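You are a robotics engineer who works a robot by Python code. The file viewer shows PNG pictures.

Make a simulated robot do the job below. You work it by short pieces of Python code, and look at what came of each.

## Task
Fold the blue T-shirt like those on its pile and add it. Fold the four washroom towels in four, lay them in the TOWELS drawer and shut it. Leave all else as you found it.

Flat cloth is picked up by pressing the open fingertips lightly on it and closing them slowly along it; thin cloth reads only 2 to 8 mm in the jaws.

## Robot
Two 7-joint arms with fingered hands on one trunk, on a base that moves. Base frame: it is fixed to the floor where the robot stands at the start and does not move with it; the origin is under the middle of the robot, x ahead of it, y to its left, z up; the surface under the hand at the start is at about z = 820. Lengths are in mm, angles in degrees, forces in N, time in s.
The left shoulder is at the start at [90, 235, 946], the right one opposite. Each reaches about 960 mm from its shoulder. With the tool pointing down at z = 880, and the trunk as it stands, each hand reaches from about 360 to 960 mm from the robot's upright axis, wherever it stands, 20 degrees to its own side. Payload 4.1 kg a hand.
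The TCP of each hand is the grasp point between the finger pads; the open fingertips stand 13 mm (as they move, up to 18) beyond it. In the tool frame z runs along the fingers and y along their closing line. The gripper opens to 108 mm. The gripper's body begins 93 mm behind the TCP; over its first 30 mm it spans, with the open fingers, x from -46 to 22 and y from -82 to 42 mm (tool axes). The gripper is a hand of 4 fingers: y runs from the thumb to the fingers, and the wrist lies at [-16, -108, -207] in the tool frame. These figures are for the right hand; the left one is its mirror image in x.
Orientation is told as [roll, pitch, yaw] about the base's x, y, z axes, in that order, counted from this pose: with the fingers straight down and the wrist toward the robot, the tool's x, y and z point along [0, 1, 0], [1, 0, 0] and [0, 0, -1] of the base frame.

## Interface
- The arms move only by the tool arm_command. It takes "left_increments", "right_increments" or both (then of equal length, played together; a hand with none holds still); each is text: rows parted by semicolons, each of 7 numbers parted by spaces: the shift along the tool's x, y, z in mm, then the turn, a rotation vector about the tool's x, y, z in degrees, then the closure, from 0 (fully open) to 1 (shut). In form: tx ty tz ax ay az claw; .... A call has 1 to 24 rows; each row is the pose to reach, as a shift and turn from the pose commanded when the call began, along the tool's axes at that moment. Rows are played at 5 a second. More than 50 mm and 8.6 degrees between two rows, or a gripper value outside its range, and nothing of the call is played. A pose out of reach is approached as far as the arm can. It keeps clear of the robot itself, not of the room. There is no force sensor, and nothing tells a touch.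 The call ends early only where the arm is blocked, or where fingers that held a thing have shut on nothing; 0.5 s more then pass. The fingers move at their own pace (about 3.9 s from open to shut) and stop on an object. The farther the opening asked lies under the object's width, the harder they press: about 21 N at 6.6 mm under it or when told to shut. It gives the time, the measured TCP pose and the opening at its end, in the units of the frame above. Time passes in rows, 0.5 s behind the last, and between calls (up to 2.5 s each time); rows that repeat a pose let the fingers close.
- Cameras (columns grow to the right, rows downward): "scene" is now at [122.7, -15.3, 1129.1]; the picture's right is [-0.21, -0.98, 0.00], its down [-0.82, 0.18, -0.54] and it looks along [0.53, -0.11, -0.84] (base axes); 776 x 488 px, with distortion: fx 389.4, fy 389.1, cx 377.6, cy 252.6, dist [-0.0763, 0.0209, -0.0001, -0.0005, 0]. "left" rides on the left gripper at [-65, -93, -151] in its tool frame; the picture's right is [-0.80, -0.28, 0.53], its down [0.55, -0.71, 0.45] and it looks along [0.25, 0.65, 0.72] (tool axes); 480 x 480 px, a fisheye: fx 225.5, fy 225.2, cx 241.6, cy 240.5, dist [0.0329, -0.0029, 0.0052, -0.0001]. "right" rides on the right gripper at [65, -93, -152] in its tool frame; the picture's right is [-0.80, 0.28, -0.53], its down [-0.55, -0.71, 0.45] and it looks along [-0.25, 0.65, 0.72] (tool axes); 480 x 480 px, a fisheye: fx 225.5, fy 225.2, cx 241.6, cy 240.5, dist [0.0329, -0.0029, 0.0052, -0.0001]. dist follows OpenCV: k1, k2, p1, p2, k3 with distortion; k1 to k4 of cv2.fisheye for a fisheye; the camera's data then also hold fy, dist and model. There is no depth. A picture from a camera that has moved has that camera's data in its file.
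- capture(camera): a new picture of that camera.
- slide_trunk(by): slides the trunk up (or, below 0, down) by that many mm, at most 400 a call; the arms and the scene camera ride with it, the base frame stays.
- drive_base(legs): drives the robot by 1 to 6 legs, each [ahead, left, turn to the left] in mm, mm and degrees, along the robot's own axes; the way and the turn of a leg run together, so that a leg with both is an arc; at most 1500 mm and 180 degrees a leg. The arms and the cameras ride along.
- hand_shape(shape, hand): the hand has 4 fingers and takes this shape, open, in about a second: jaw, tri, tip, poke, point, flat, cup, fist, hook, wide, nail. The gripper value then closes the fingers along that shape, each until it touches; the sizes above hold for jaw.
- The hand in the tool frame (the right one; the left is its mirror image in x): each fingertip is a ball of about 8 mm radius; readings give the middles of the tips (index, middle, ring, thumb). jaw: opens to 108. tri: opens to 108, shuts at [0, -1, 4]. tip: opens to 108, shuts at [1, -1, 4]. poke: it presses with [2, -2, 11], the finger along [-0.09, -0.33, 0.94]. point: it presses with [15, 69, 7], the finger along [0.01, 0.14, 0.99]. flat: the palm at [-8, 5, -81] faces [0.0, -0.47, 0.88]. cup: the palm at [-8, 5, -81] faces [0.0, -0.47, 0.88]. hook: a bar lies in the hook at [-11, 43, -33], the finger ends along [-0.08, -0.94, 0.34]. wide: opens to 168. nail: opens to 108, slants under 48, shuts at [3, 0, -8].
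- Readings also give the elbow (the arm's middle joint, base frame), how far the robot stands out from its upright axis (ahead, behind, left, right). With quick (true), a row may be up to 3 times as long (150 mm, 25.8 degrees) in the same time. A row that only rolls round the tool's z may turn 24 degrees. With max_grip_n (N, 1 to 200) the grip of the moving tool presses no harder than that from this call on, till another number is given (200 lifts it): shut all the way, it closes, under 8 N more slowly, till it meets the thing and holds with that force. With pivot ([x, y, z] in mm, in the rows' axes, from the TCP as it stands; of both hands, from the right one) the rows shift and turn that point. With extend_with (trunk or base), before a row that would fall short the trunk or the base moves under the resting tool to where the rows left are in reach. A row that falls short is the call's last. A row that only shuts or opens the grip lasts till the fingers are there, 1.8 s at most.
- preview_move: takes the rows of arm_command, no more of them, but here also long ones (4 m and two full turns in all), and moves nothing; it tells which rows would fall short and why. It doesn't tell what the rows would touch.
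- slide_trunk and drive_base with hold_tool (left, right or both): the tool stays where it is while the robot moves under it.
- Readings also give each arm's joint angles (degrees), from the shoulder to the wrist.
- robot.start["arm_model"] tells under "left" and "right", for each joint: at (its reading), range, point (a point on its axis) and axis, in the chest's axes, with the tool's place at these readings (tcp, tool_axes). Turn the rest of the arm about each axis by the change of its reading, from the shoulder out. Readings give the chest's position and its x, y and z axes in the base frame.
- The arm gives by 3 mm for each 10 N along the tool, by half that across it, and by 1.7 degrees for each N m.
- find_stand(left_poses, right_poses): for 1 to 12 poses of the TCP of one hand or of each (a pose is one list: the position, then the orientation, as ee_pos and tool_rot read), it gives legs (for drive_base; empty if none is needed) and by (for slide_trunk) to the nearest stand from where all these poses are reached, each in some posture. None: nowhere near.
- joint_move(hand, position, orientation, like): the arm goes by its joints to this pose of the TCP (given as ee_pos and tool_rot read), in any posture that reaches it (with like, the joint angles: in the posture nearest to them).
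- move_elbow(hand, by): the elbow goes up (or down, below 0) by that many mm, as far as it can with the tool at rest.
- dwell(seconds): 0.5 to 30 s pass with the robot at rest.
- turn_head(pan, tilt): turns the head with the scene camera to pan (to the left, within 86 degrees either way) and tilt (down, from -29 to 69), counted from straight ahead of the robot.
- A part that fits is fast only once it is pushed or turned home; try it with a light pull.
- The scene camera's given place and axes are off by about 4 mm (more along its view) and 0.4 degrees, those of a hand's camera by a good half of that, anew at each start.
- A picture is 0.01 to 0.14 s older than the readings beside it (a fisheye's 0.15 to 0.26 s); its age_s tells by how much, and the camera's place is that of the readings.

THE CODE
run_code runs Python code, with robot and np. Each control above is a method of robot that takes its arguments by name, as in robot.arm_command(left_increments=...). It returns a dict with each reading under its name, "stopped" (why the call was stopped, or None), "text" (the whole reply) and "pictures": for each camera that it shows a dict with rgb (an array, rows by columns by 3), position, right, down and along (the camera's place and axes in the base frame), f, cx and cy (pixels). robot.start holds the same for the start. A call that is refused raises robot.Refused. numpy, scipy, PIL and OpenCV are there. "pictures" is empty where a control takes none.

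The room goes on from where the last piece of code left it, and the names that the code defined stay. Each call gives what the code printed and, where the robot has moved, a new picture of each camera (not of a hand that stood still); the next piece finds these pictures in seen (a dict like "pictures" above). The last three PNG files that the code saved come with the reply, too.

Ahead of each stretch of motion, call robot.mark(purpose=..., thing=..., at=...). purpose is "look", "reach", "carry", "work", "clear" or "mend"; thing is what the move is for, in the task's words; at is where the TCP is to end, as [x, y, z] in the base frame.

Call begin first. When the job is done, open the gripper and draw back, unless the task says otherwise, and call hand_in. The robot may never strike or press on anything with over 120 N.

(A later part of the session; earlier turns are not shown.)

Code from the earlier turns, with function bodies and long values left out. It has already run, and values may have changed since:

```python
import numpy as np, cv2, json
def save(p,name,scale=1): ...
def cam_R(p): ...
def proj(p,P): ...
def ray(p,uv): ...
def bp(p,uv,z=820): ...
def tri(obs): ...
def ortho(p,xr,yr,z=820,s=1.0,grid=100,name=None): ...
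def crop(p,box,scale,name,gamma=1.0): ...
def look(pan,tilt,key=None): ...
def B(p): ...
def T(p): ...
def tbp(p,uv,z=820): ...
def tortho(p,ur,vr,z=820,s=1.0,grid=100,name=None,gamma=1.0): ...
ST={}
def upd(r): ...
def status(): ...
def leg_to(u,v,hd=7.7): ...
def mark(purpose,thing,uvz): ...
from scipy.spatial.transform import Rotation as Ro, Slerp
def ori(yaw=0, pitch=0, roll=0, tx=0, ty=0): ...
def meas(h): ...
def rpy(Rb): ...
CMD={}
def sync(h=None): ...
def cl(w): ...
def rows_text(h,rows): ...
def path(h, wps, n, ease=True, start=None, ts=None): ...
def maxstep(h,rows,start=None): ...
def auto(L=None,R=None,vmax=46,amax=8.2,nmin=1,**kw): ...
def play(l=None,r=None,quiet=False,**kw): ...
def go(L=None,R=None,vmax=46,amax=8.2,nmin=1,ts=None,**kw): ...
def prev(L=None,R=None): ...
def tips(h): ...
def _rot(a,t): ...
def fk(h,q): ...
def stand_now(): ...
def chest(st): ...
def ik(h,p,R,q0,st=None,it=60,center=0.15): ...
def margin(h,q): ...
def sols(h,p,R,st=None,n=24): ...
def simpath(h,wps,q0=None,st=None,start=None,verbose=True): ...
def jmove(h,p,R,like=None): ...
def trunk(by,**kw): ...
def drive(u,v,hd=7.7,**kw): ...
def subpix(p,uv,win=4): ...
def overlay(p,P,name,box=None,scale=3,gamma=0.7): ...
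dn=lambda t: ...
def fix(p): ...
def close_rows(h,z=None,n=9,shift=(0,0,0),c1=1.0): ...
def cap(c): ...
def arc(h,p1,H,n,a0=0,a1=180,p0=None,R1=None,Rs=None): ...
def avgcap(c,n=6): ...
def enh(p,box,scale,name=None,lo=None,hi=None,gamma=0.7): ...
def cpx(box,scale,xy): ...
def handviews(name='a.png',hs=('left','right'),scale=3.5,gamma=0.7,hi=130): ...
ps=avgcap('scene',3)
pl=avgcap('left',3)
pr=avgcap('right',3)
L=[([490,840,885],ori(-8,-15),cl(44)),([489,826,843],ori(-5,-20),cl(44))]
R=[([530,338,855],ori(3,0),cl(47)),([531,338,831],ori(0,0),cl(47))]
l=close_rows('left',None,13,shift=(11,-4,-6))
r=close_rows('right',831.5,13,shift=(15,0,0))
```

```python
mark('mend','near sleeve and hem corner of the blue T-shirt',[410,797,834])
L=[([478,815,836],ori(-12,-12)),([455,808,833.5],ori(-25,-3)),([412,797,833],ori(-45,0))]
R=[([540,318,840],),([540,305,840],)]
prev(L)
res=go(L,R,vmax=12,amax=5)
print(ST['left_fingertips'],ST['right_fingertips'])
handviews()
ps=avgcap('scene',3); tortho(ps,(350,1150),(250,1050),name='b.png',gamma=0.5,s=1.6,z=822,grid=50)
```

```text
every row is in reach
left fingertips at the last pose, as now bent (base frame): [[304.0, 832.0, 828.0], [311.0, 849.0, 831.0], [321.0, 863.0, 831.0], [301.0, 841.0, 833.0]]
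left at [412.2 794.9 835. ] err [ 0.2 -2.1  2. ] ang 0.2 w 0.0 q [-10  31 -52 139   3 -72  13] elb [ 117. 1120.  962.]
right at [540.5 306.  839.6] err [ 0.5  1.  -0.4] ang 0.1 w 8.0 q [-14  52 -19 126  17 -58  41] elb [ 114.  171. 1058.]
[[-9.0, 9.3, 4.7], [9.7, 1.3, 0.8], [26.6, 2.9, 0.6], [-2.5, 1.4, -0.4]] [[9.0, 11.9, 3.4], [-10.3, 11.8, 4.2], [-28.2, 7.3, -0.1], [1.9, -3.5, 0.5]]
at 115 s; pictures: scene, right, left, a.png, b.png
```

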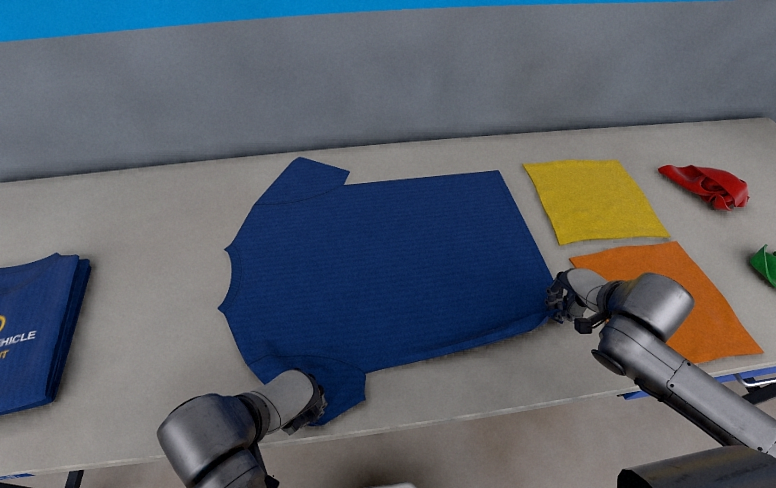

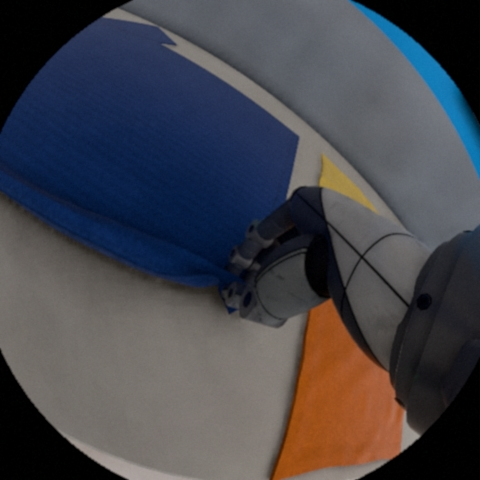

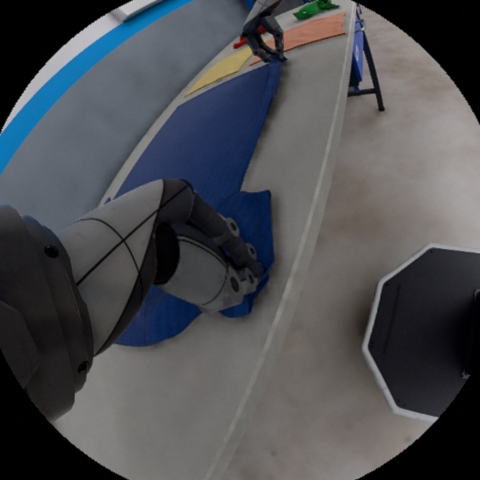

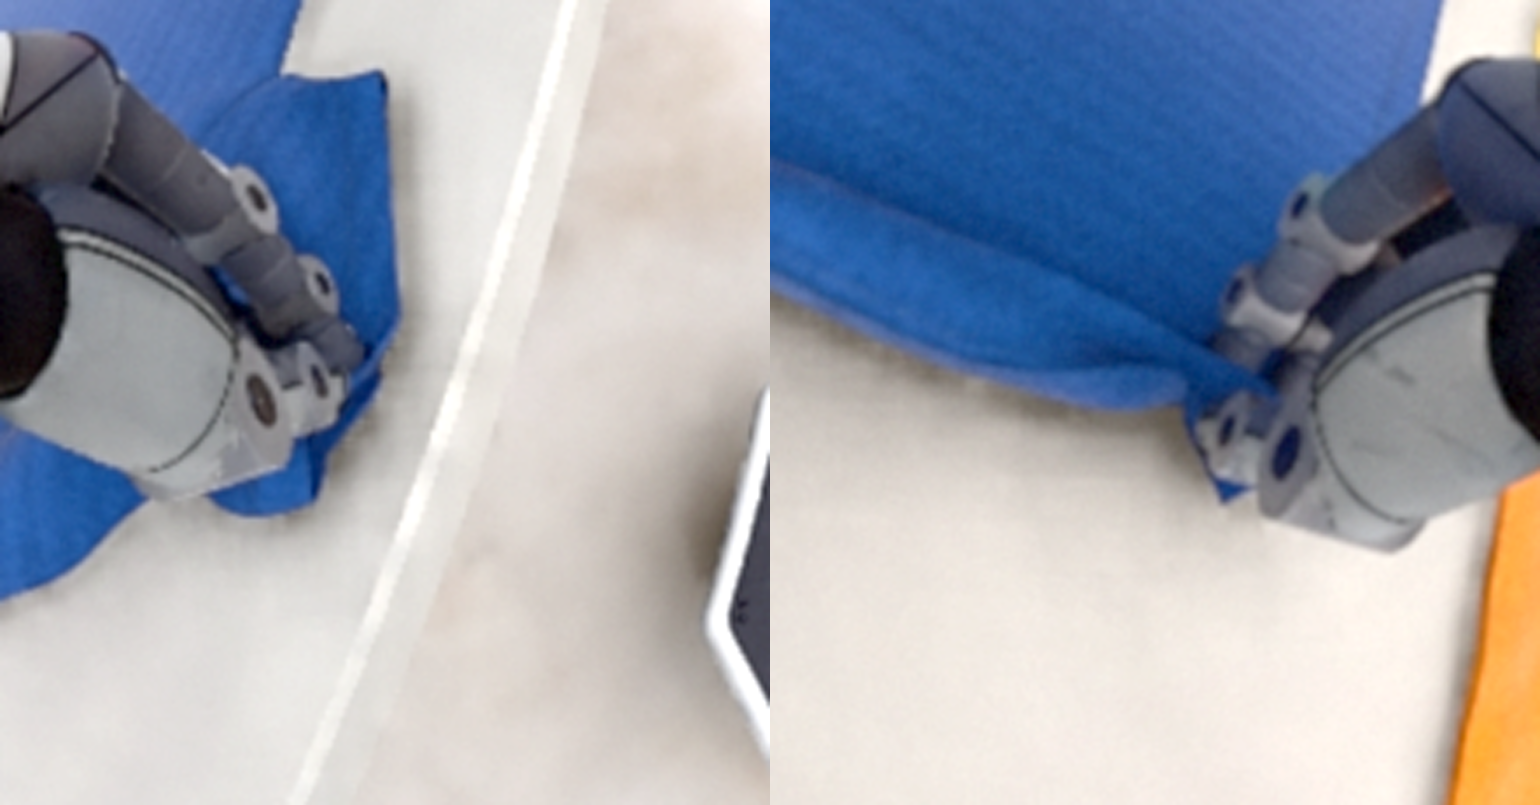

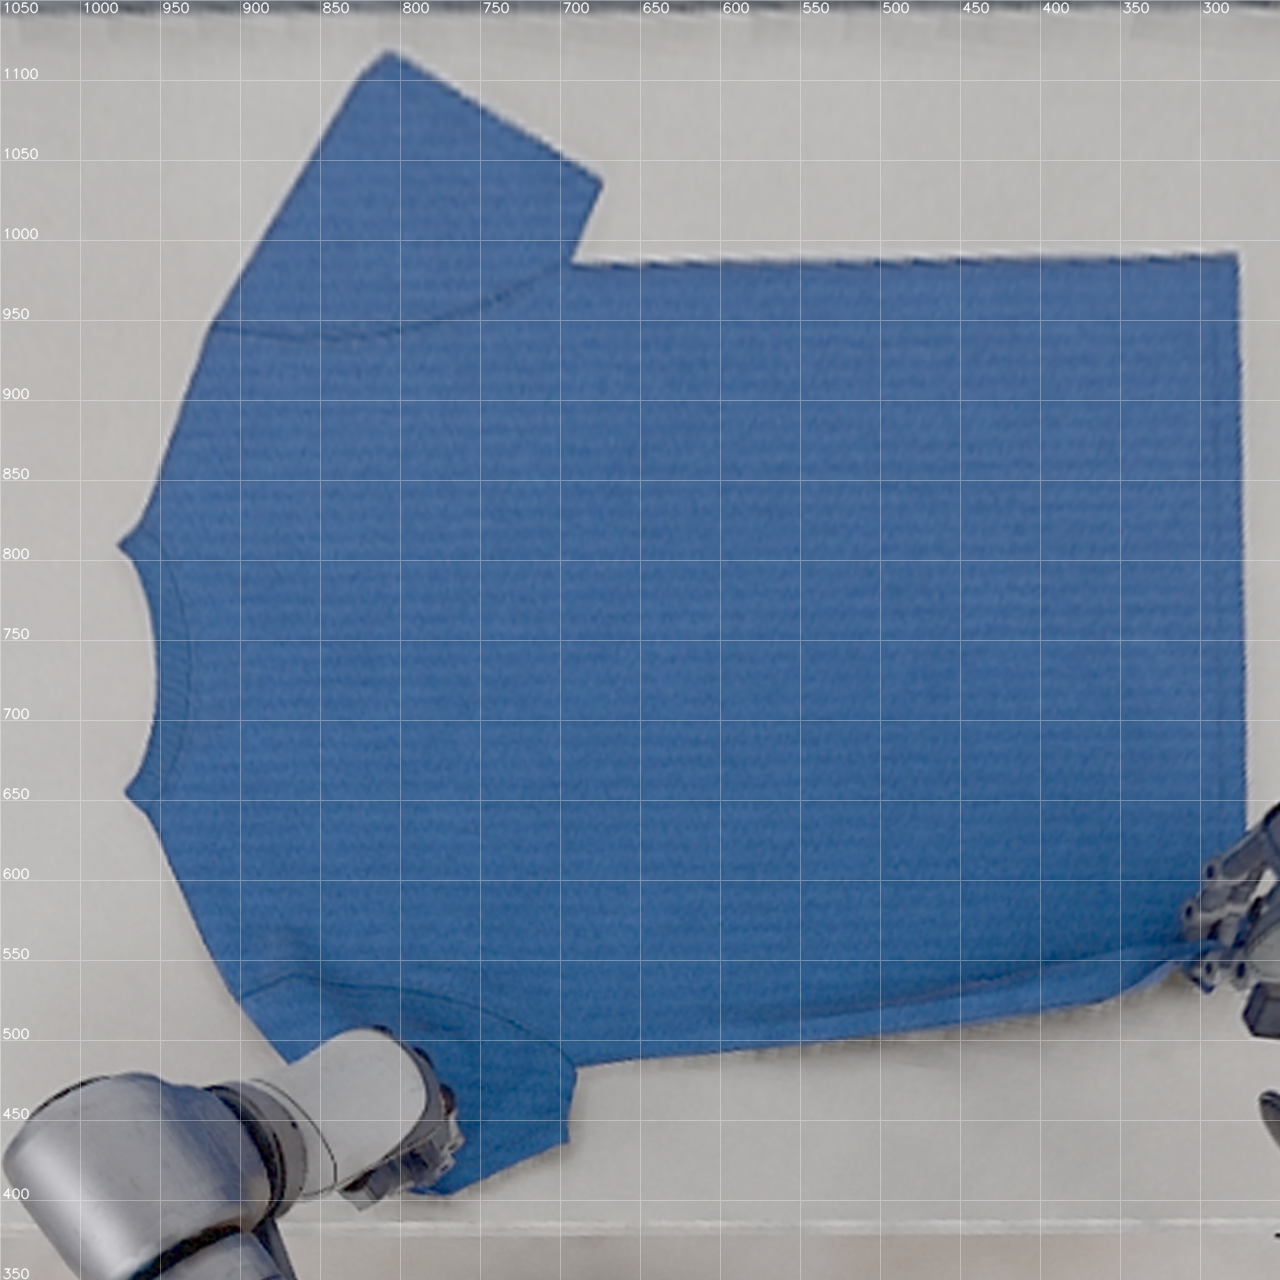

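```python
W=cl(52)
l=path('left',[([414,797,850],None,W*1.0),([430,830,885],ori(-50,5),W)],7)
l=[(p,R,W) for p,R,c in l]
res=play(l)
pl=avgcap('left',3); _=enh(pl,(200,170,420,390),4.5,'a.png',hi=130)
ps=avgcap('scene',3); _=enh(ps,(230,330,390,460),8,'b.png',hi=130)
```

```text
left at [429.6 828.4 884.2] err [-0.4 -1.6 -0.8] ang 0.1 w 51.6 q [ -15   -6  -19  144   14 -106  -32] elb [ 97. 890. 926.]
at 117 s; pictures: scene, left, a.png, b.png
```

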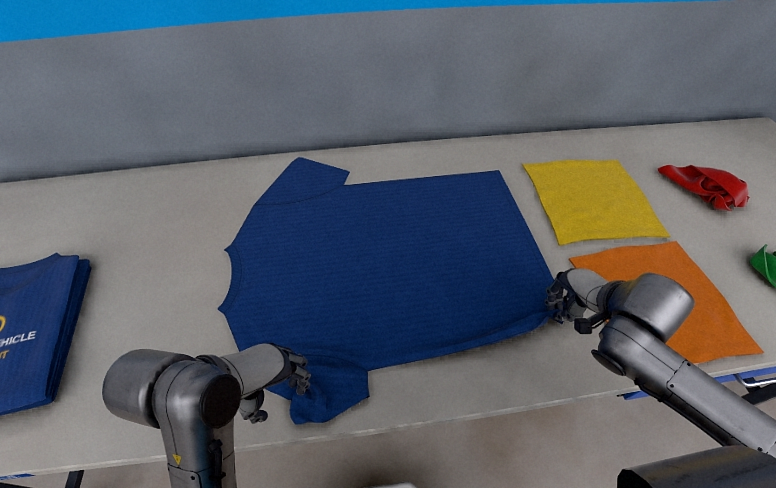

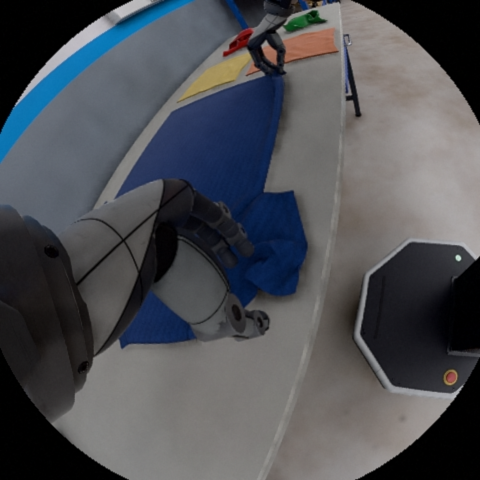

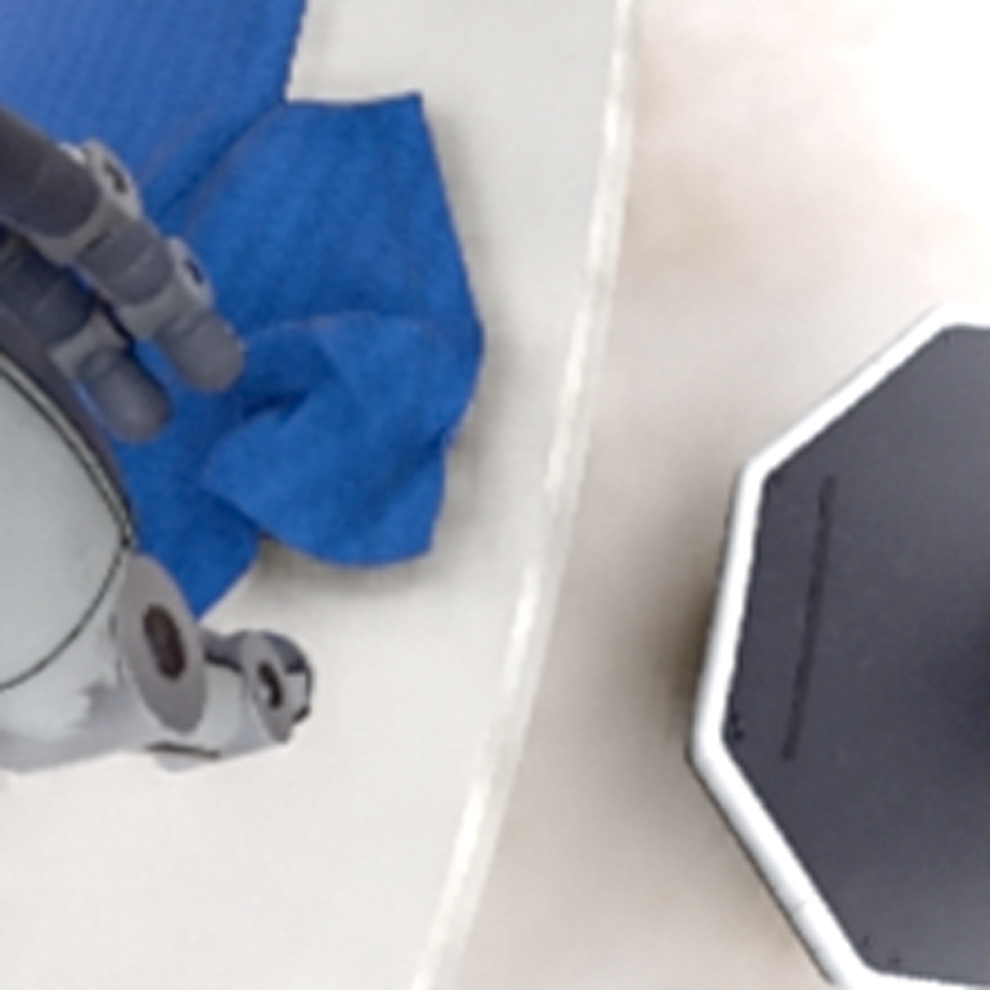

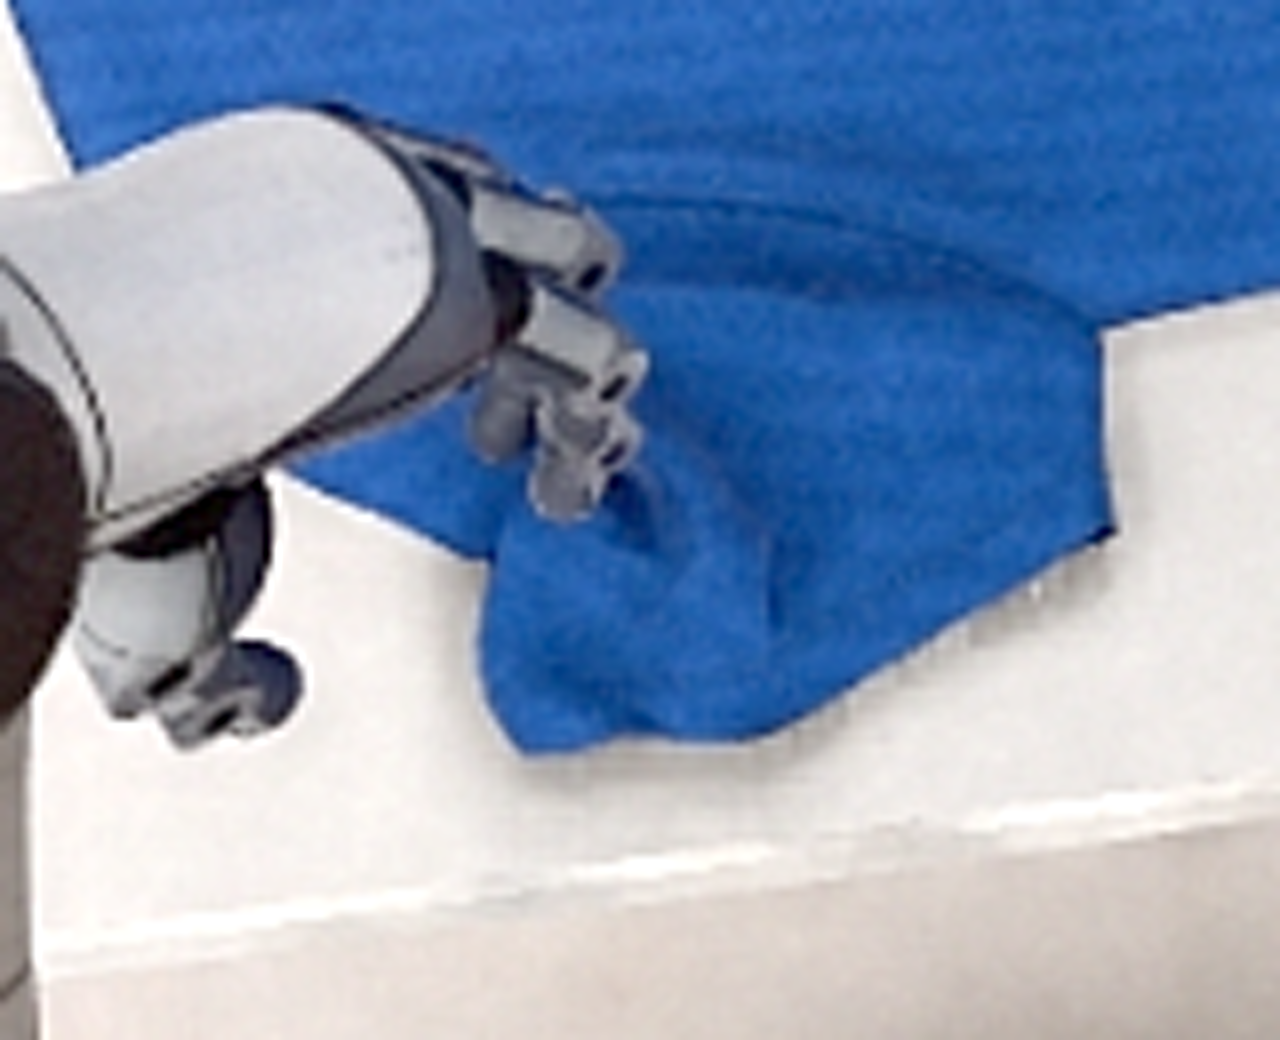

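```python
for nm,a,b in [('tip',(430,552),(528,752)),('pleat',(205,482),(512,490)),('r',(483,345),(775,735)),('low',(420,95),(1113,532)),('notch',(262,540),(490,565)),('dent',(305,392),(660,555))]:
    X,res=tri([(pl,cpx((200,170),4.5,a)),(ps,cpx((230,330),8,b))]); print(nm,T(X).round(0),res)
tortho(pl,(350,600),(650,950),z=826,s=3.5,name='a.png',gamma=0.5,grid=25)
r=prev([([432,803,860],ori(-25,-4)),([430,803,834],ori(-25,-4)),([445,797,834],ori(-25,-4)),([470,795,900],ori(-25,0)),([540,795,975],ori(-25,8)),([600,795,995],ori(-20,15)),([700,795,950],ori(-15,25)),([770,795,850],ori(-10,35))])
```

```text
tip [408. 814. 824.] [1.6 1.6]
pleat [457. 812. 847.] [1.1 1.1]
r [406. 762. 826.] [0.9 0.9]
low [438. 687. 828.] [1.3 1.3]
notch [447. 820. 831.] [1.2 1.2]
dent [443. 783. 837.] [0.6 0.6]
every row is in reach
left fingertips at the last pose, as now bent (base frame): [[683.0, 879.0, 829.0], [682.0, 898.0, 827.0], [685.0, 915.0, 828.0], [627.0, 895.0, 867.0]]
at 117 s; pictures: scene, a.png
```

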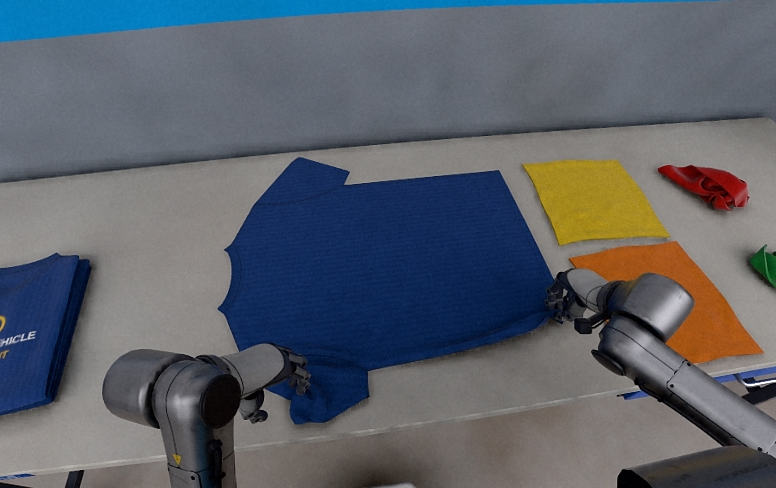

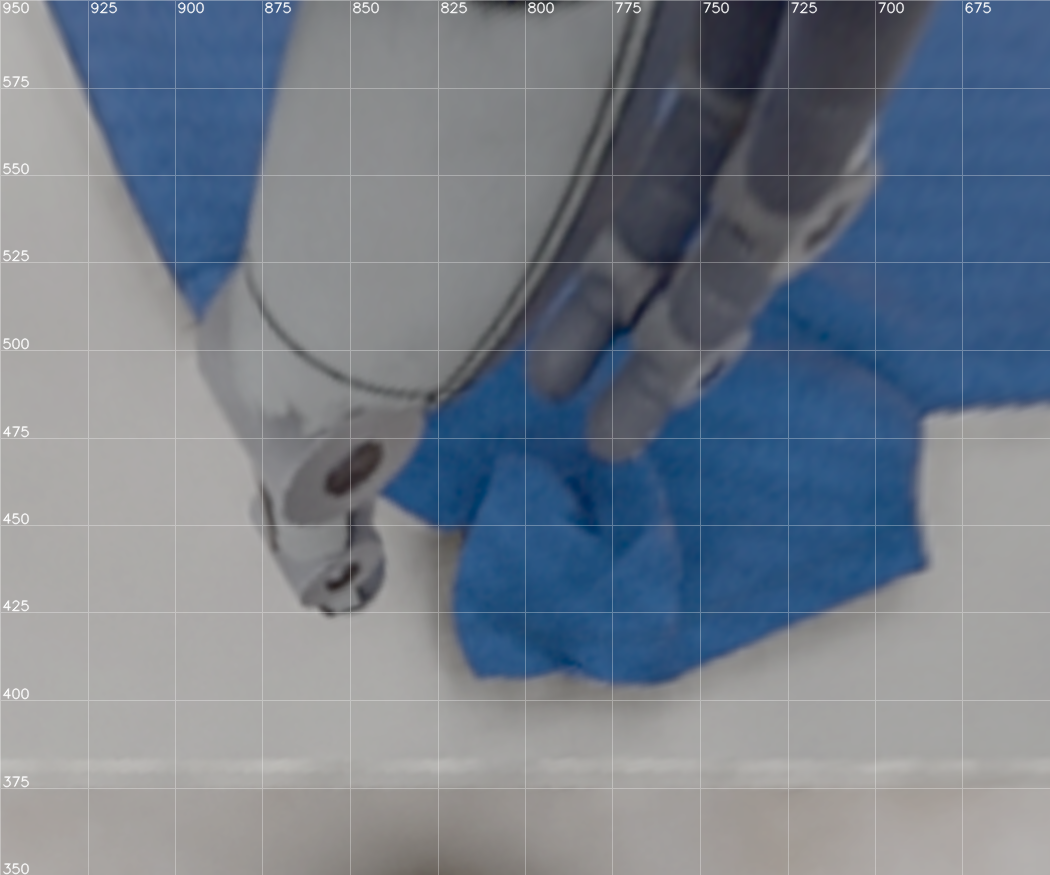

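```python
mark('reach','near sleeve of the blue T-shirt',[428,782,832])
W=cl(45)
L=[([427,790,862],ori(-26,-3),W),([427,783,832],ori(-24,-3),W)]
res=go(L,vmax=18)
print(tips('left'))
handviews('b.png',hs=('left',))
res=play(close_rows('left',831.5,13,shift=(12,-5,0)))
print(ST['left_fingertips'])
handviews(hs=('left',))
```

```text
left at [429.7 825.2 884. ] err [ 2.7 42.2 52. ] ang 25.1 w 52.0 q [ -17   -8  -20  144   12 -105  -32] elb [ 91. 879. 929.]
[[444.9 794.3 878.6]
 [458.9 807.5 877.3]
 [473.  817.7 881.5]
 [409.6 853.5 882. ]]
left at [438.5 815.7 882. ] err [-0.5 37.7 50.5] ang 25.2 w 0.0 q [-11  12 -31 144  18 -95 -10] elb [ 115. 1008.  924.]
[[-9.3, 4.9, 4.6], [9.7, 4.0, 3.5], [26.9, 3.5, 1.5], [-1.5, -7.5, 4.2]]
at 121 s; pictures: scene, left, b.png, a.png
```

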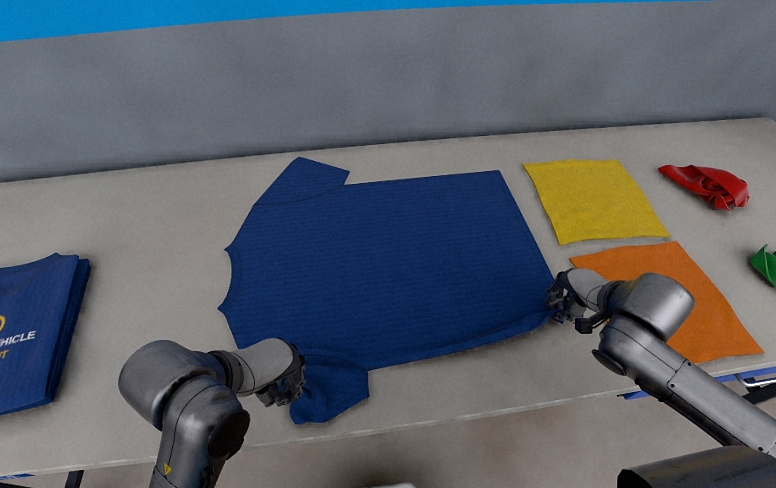

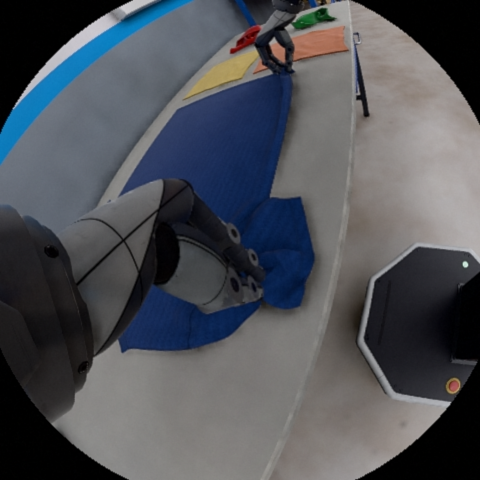

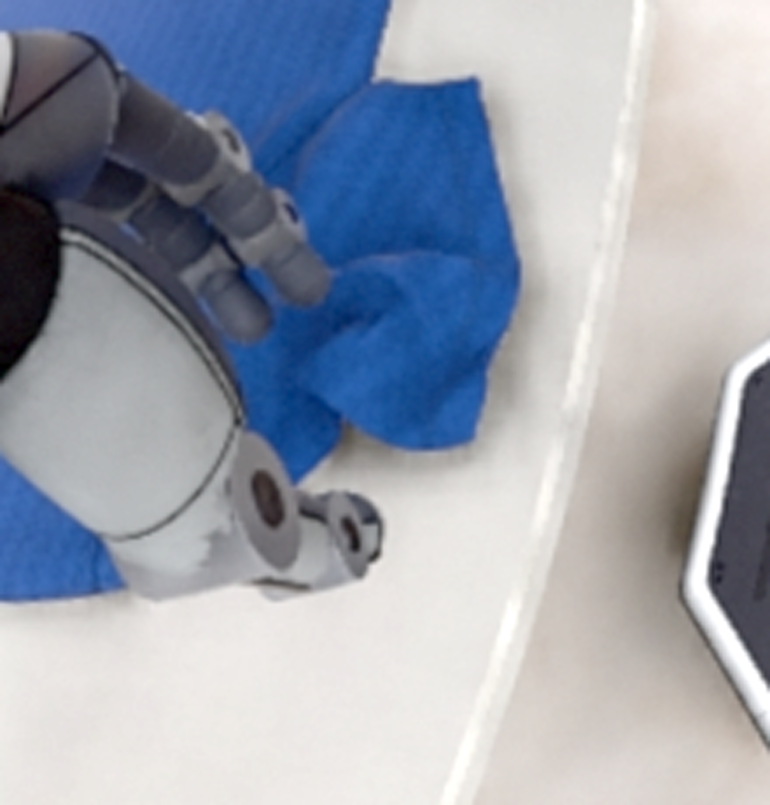

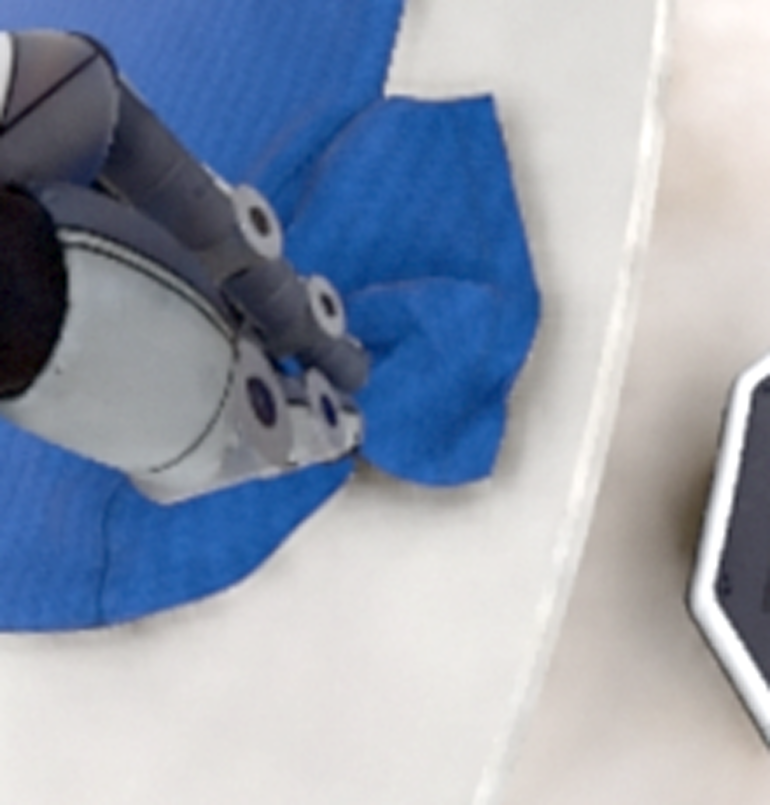

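```python
class Short(Exception): pass
def play(l=None,r=None,quiet=False,tol=12,**kw):
    n=len(l or r); k=int(np.ceil(n/24)); sz=int(np.ceil(n/k)); res=None; bad=False
    for h,x in(('left',l),('right',r)):
        if x and not kw.get('quick'):
            m=maxstep(h,x); assert m[0]<49.9 and m[1]<8.55,(h,m)
    for i in range(0,n,sz):
        a={}
        if l: a['left_increments']=rows_text('left',l[i:i+sz])
        if r: a['right_increments']=rows_text('right',r[i:i+sz])
        res=upd(robot.arm_command(**a,**kw))
        for h,x in(('left',l),('right',r)):
            if x:
                e=x[i:i+sz][-1]; CMD[h]=[np.array(e[0],float),e[1],e[2]]
                p,R_=meas(h)
                if np.linalg.norm(p-e[0])>tol or np.degrees(Ro.from_matrix(R_.T@e[1]).magnitude())>5: bad=True
        extra=[s for s in res['text'].split('\n') if not any(s.startswith(t) for t in('time_s','left_','right_','trunk travel','robot x','stands out','chest ','head pan','left joints allow','right joints allow'))]
        if extra: print(extra)
        if res['stopped'] or bad: bad=True; break
    if not quiet or bad:
        for h,x in(('left',l),('right',r)):
            if x:
                p,R_=meas(h); print(h,'at',p.round(1),'err',(p-CMD[h][0]).round(1),'ang %.1f'%np.degrees(Ro.from_matrix(R_.T@CMD[h][1]).magnitude()),'w',ST[h+'_grip_width'],'q',np.round(ST[h+'_joint angles']).astype(int),'elb',T(ST[h+'_elbow']).round(0))
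    if bad: sync(); raise Short(str(res['stopped']))
    return res
mark('mend','near sleeve of the blue T-shirt',[428,782,832])
r=trunk(60,hold_tool='both'); print(r['text'][-200:]); status()
W=cl(45)
L=[([430,795,860],ori(-32,-2),W),([427,783,832],ori(-24,-3),W)]
l,_=auto(L,vmax=14,nmin=10); l=[(p,R,W) for p,R,c in l]
prev([(p,R) for p,R,c in l])
res=play(l)
print(tips('left'))
handviews('b.png',hs=('left',))
```

```text
1]
stands out: [500.0, 290.0, 380.0, 590.0]
chest position: [4.2, 709.1, 1359.7]
chest axes: [[0.9901, 0.1401, -0.0013], [-0.1401, 0.9901, 0.0011], [0.0014, -0.0009, 1.0]]
head pan, tilt: [-7.9, 52.1]
left uvz [438.8 815.5 881.4] rot [-3.3, 2.8, -40.5] w 0.0 q [-15.  13. -31. 135.  17. -84. -14.] elb [  85. 1012.  990.]
right uvz [540.8 306.1 839.2] rot [0.1, 0.1, 7.7] w 8.0 q [-14.  46. -22. 117.  13. -51.  39.] elb [ 108.  196. 1092.]
base uv [ 98. 703.] hd 8.1 chest z 1359.7 t 122.8 stopped None
every row is in reach
left fingertips at the last pose, as now bent (base frame): [[319.0, 824.0, 829.0], [324.0, 843.0, 830.0], [329.0, 859.0, 833.0], [311.0, 835.0, 831.0]]
left at [426.8 783.2 835.2] err [-0.2  0.2  3.2] ang 0.3 w 44.0 q [-24  11 -44 124 -18 -60  14] elb [  22.  988. 1005.]
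[[450.5 762.8 832.1]
 [458.3 779.9 832.9]
 [465.1 796.  836.9]
 [399.6 799.1 830.7]]
at 125 s; pictures: scene, left, b.png
```

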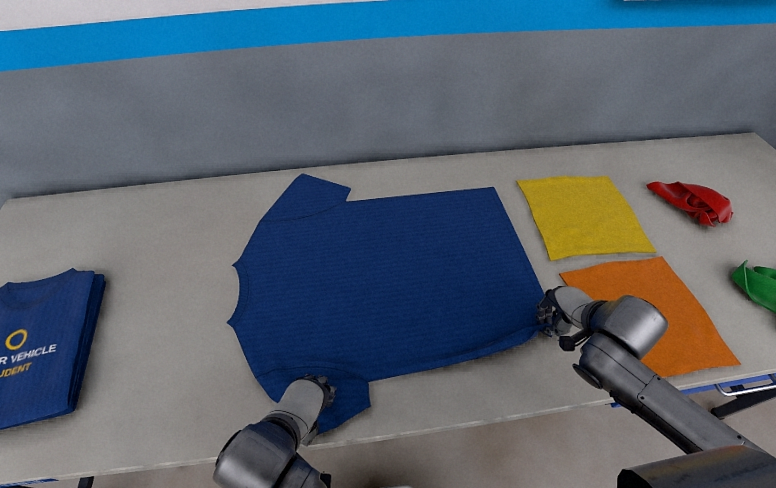

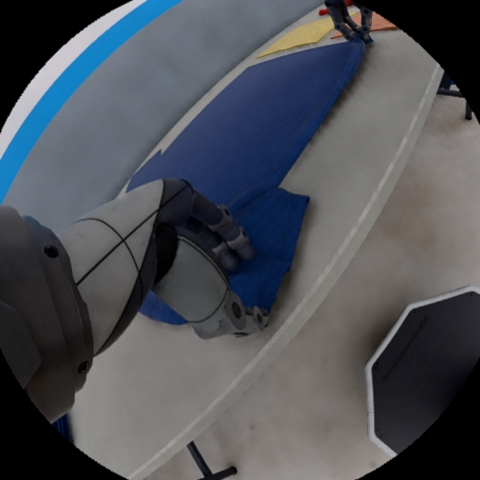

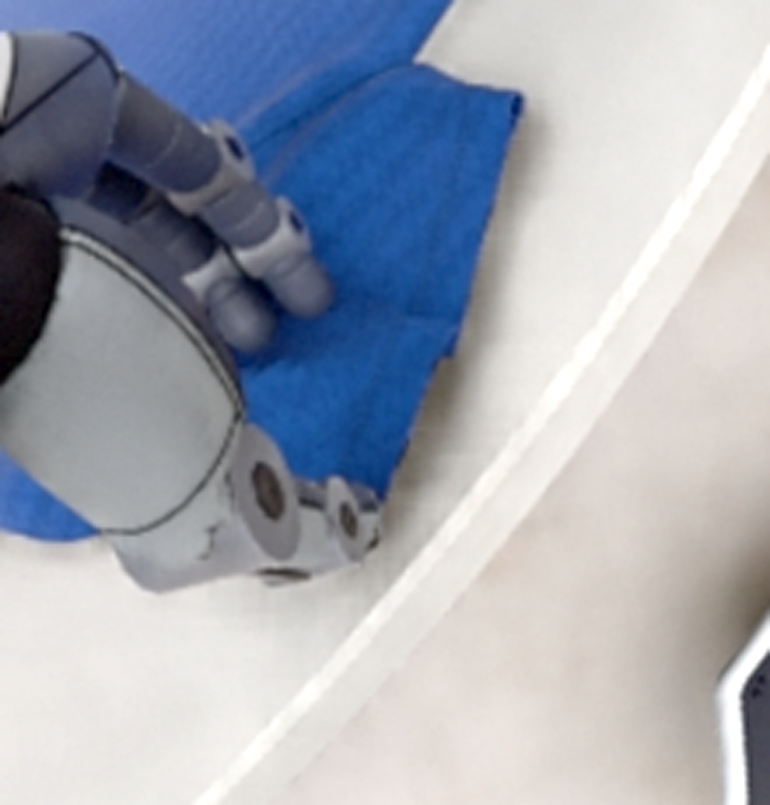

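```python
mark('work','pinch the blue T-shirt',[437,779,832])
res=play(close_rows('left',832,13,shift=(10,-4,0)))
print(ST['left_fingertips'])
handviews(hs=('left',))
```

```text
left at [436.  778.7 834.7] err [-1.  -0.3  2.7] ang 0.2 w 6.4 q [-22  12 -45 123 -17 -61  16] elb [  36.  994. 1001.]
[[-8.9, 12.1, 4.1], [10.4, 11.1, 2.7], [27.1, 7.1, 0.2], [-1.9, -3.9, 1.1]]
at 130 s; pictures: scene, left, a.png
```

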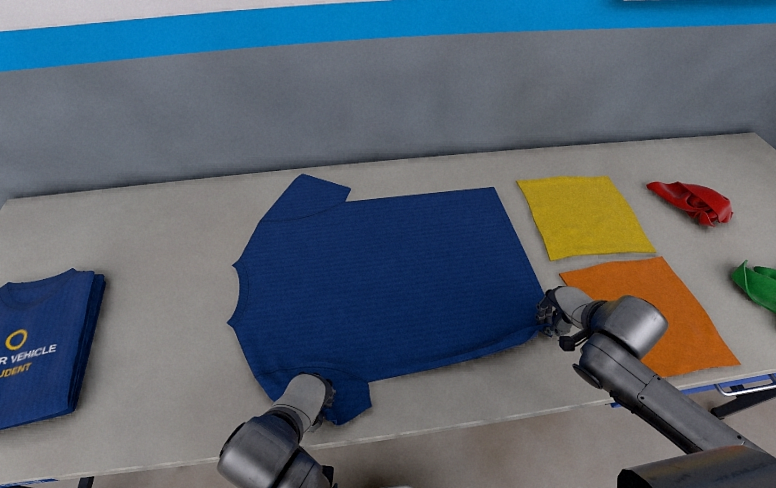

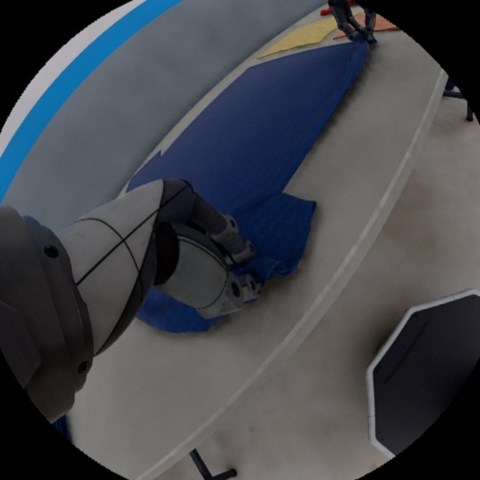

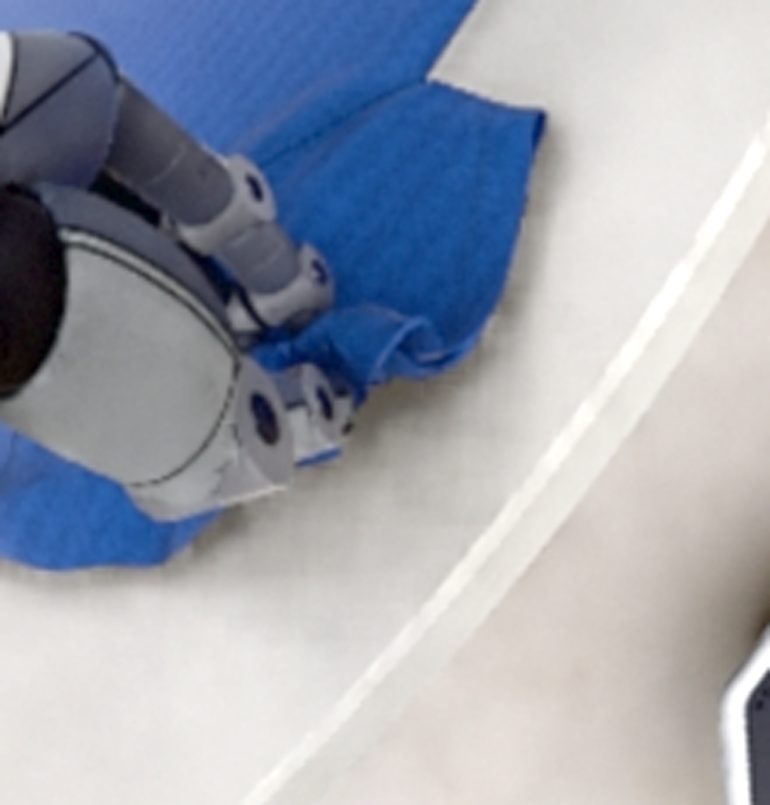

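```python
mark('work','fold the near side of the blue T-shirt',[575,790,985])
L=[([442,783,880],ori(-30,0)),([495,788,952],ori(-30,8)),([575,792,985],ori(-25,15))]
R=[([546,306,855],ori(3,3)),([565,306,873],ori(6,8)),([596,306,884],ori(10,15))]
prev(L,R)
res=go(L,R,vmax=24,ts=[0.28,0.65,1])
print(ST['left_fingertips'],ST['right_fingertips'])
handviews()
ps=avgcap('scene',3); tortho(ps,(450,900),(250,1050),name='b.png',gamma=0.5,s=2,z=824,grid=50)
```

```text
every row is in reach
left fingertips at the last pose, as now bent (base frame): [[470.0, 851.0, 980.0], [475.0, 868.0, 980.0], [477.0, 886.0, 982.0], [459.0, 862.0, 986.0]]
right fingertips at the last pose, as now bent (base frame): [[557.0, 395.0, 879.0], [562.0, 376.0, 877.0], [565.0, 358.0, 881.0], [545.0, 383.0, 884.0]]
left at [574.5 792.6 985.9] err [-0.5  0.6  0.9] ang 0.4 w 4.4 q [  18   14  -31  127   22 -108   26] elb [ 312. 1012. 1010.]
right at [596.7 305.8 884.6] err [ 0.7 -0.2  0.6] ang 0.5 w 8.0 q [  5  57 -27 114  43 -65  30] elb [ 227.  151. 1146.]
[[-8.0, 10.9, 5.3], [9.2, 9.3, 2.7], [26.9, 5.8, 0.3], [-1.9, -3.9, 1.1]] [[9.0, 11.9, 3.4], [-9.9, 11.8, 2.6], [-28.2, 7.3, -0.1], [1.9, -3.5, 0.5]]
at 134 s; pictures: scene, right, left, a.png, b.png
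```

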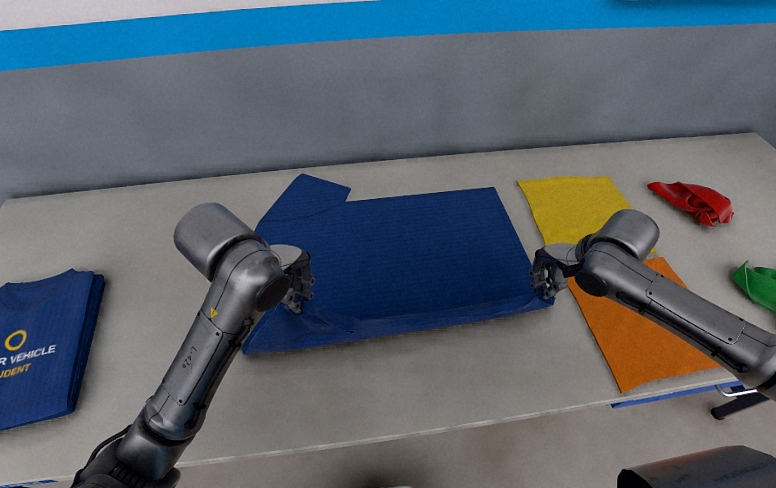

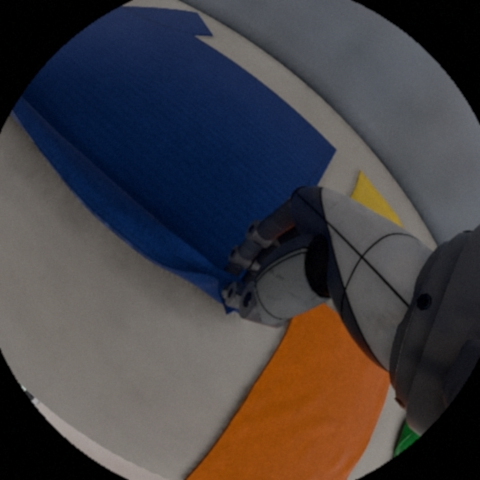

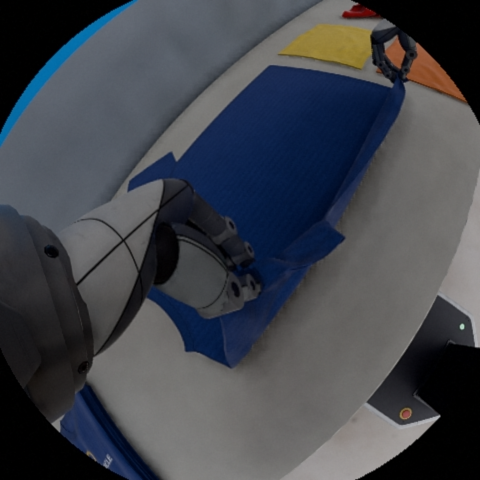

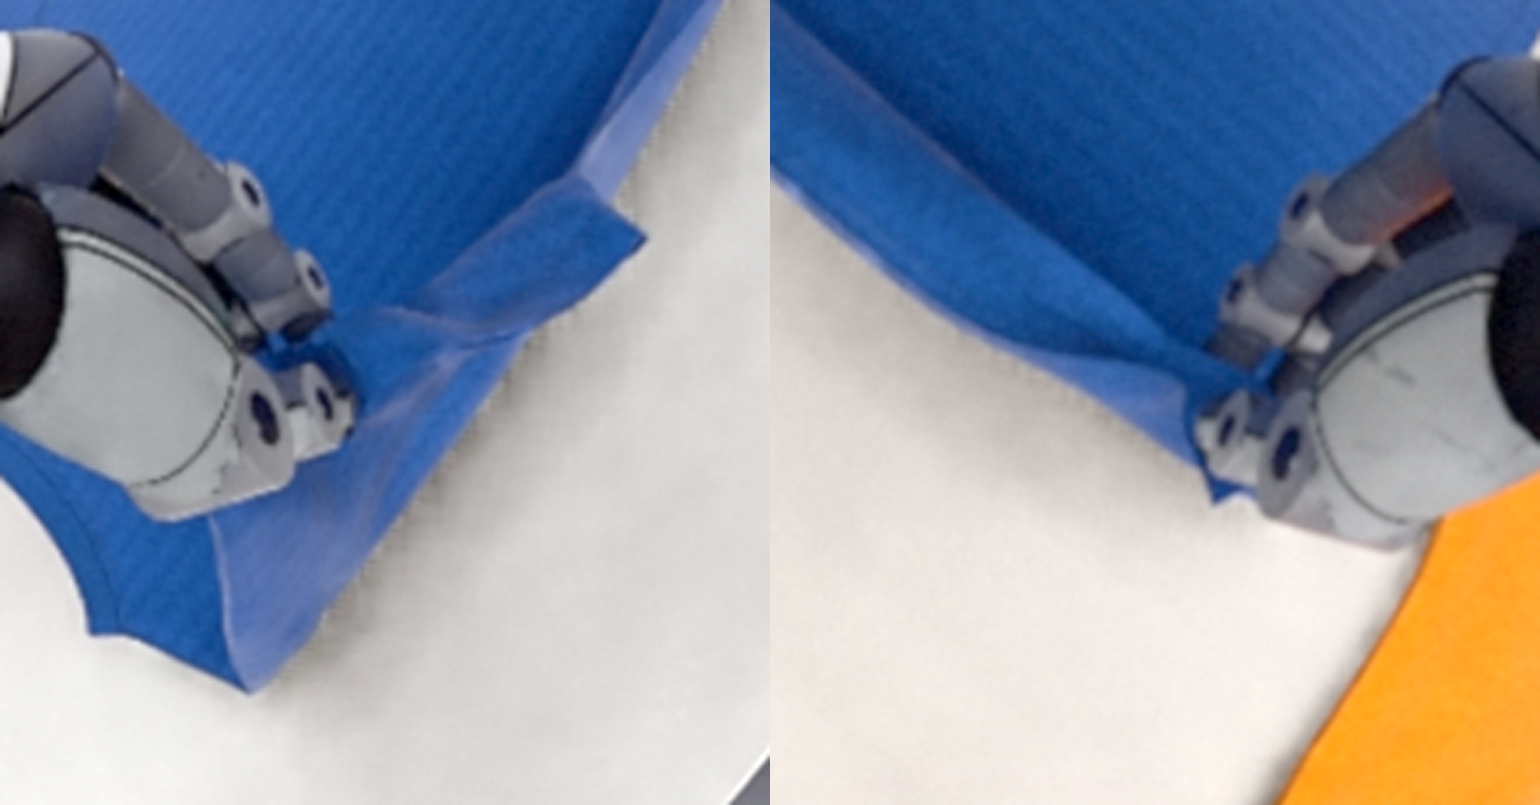

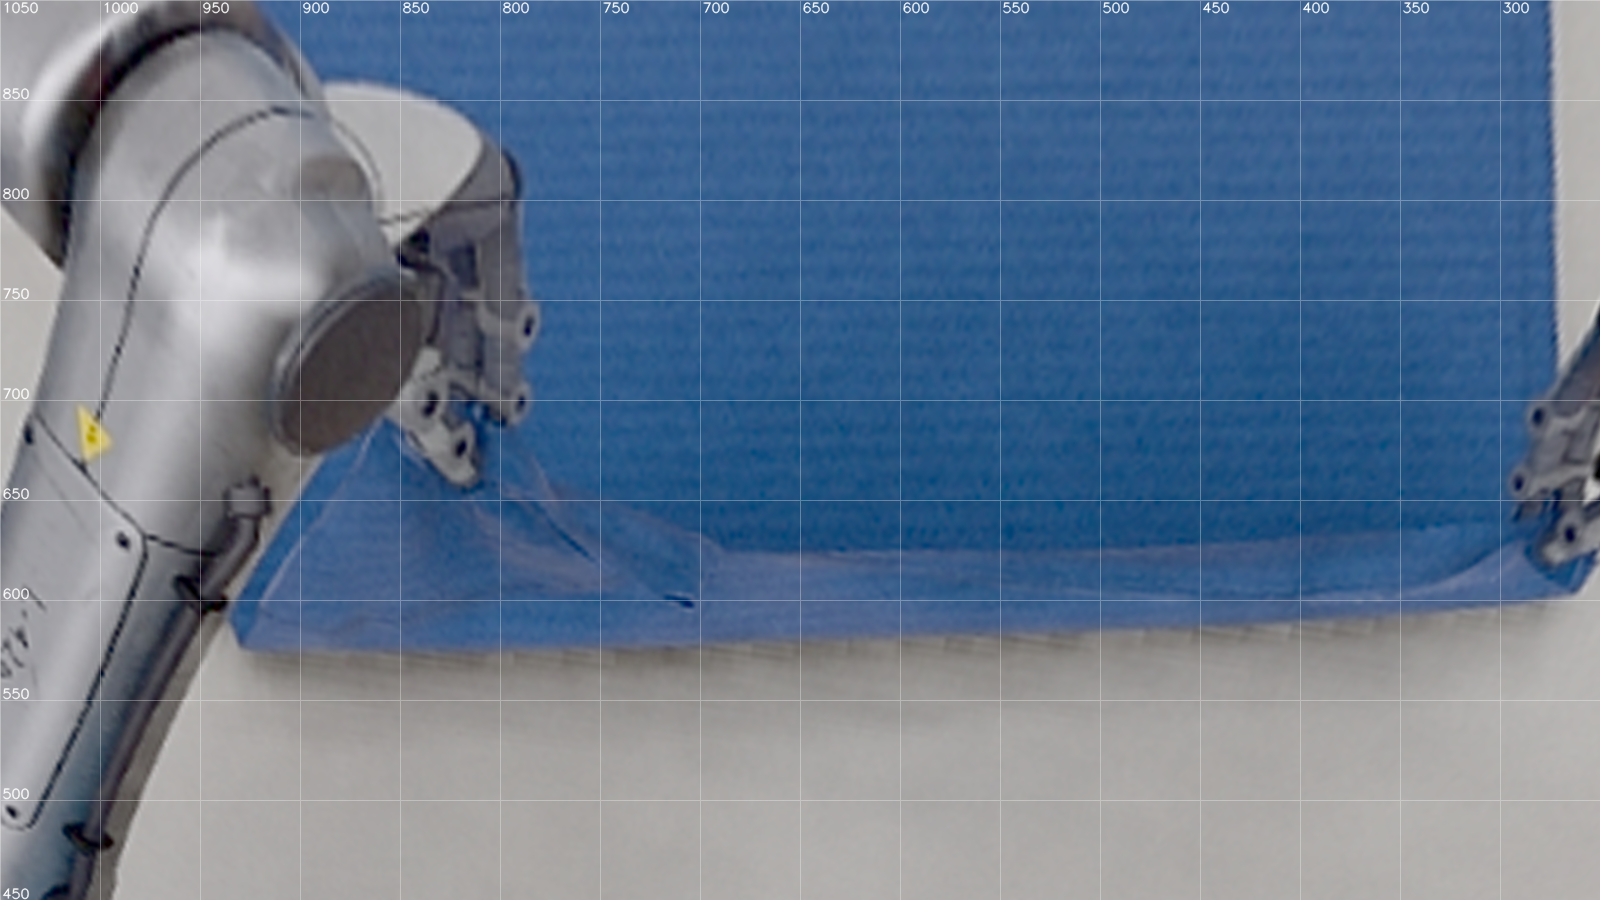

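```python
mark('work','fold the near side of the blue T-shirt',[765,794,852])
L=[([680,793,970],ori(-20,22)),([745,794,905],ori(-15,28)),([764,794,852],ori(-12,30))]
R=[([628,306,877],ori(10,22)),([650,306,862],ori(10,28)),([658,306,848],ori(10,30))]
prev(L,R)
res=go(L,R,vmax=24,ts=[0.4,0.78,1])
handviews()
ps=avgcap('scene',3); tortho(ps,(450,900),(250,1050),name='b.png',gamma=0.5,s=2,z=826,grid=50)
```

```text
every row is in reach
left fingertips at the last pose, as now bent (base frame): [[657.0, 880.0, 845.0], [657.0, 898.0, 845.0], [657.0, 916.0, 848.0], [646.0, 888.0, 855.0]]
right fingertips at the last pose, as now bent (base frame): [[617.0, 402.0, 841.0], [622.0, 384.0, 839.0], [625.0, 366.0, 842.0], [607.0, 391.0, 850.0]]
left at [763.6 794.8 853.3] err [-0.4  0.8  1.3] ang 0.1 w 4.4 q [ 43  11 -35  64  35 -83  26] elb [ 457.  963. 1100.]
right at [657.9 305.  848.6] err [-0.1 -1.   0.6] ang 0.6 w 3.6 q [ 24  50 -35  90  57 -75  20] elb [ 337.  196. 1138.]
at 138 s; pictures: scene, right, left, a.png, b.png
```

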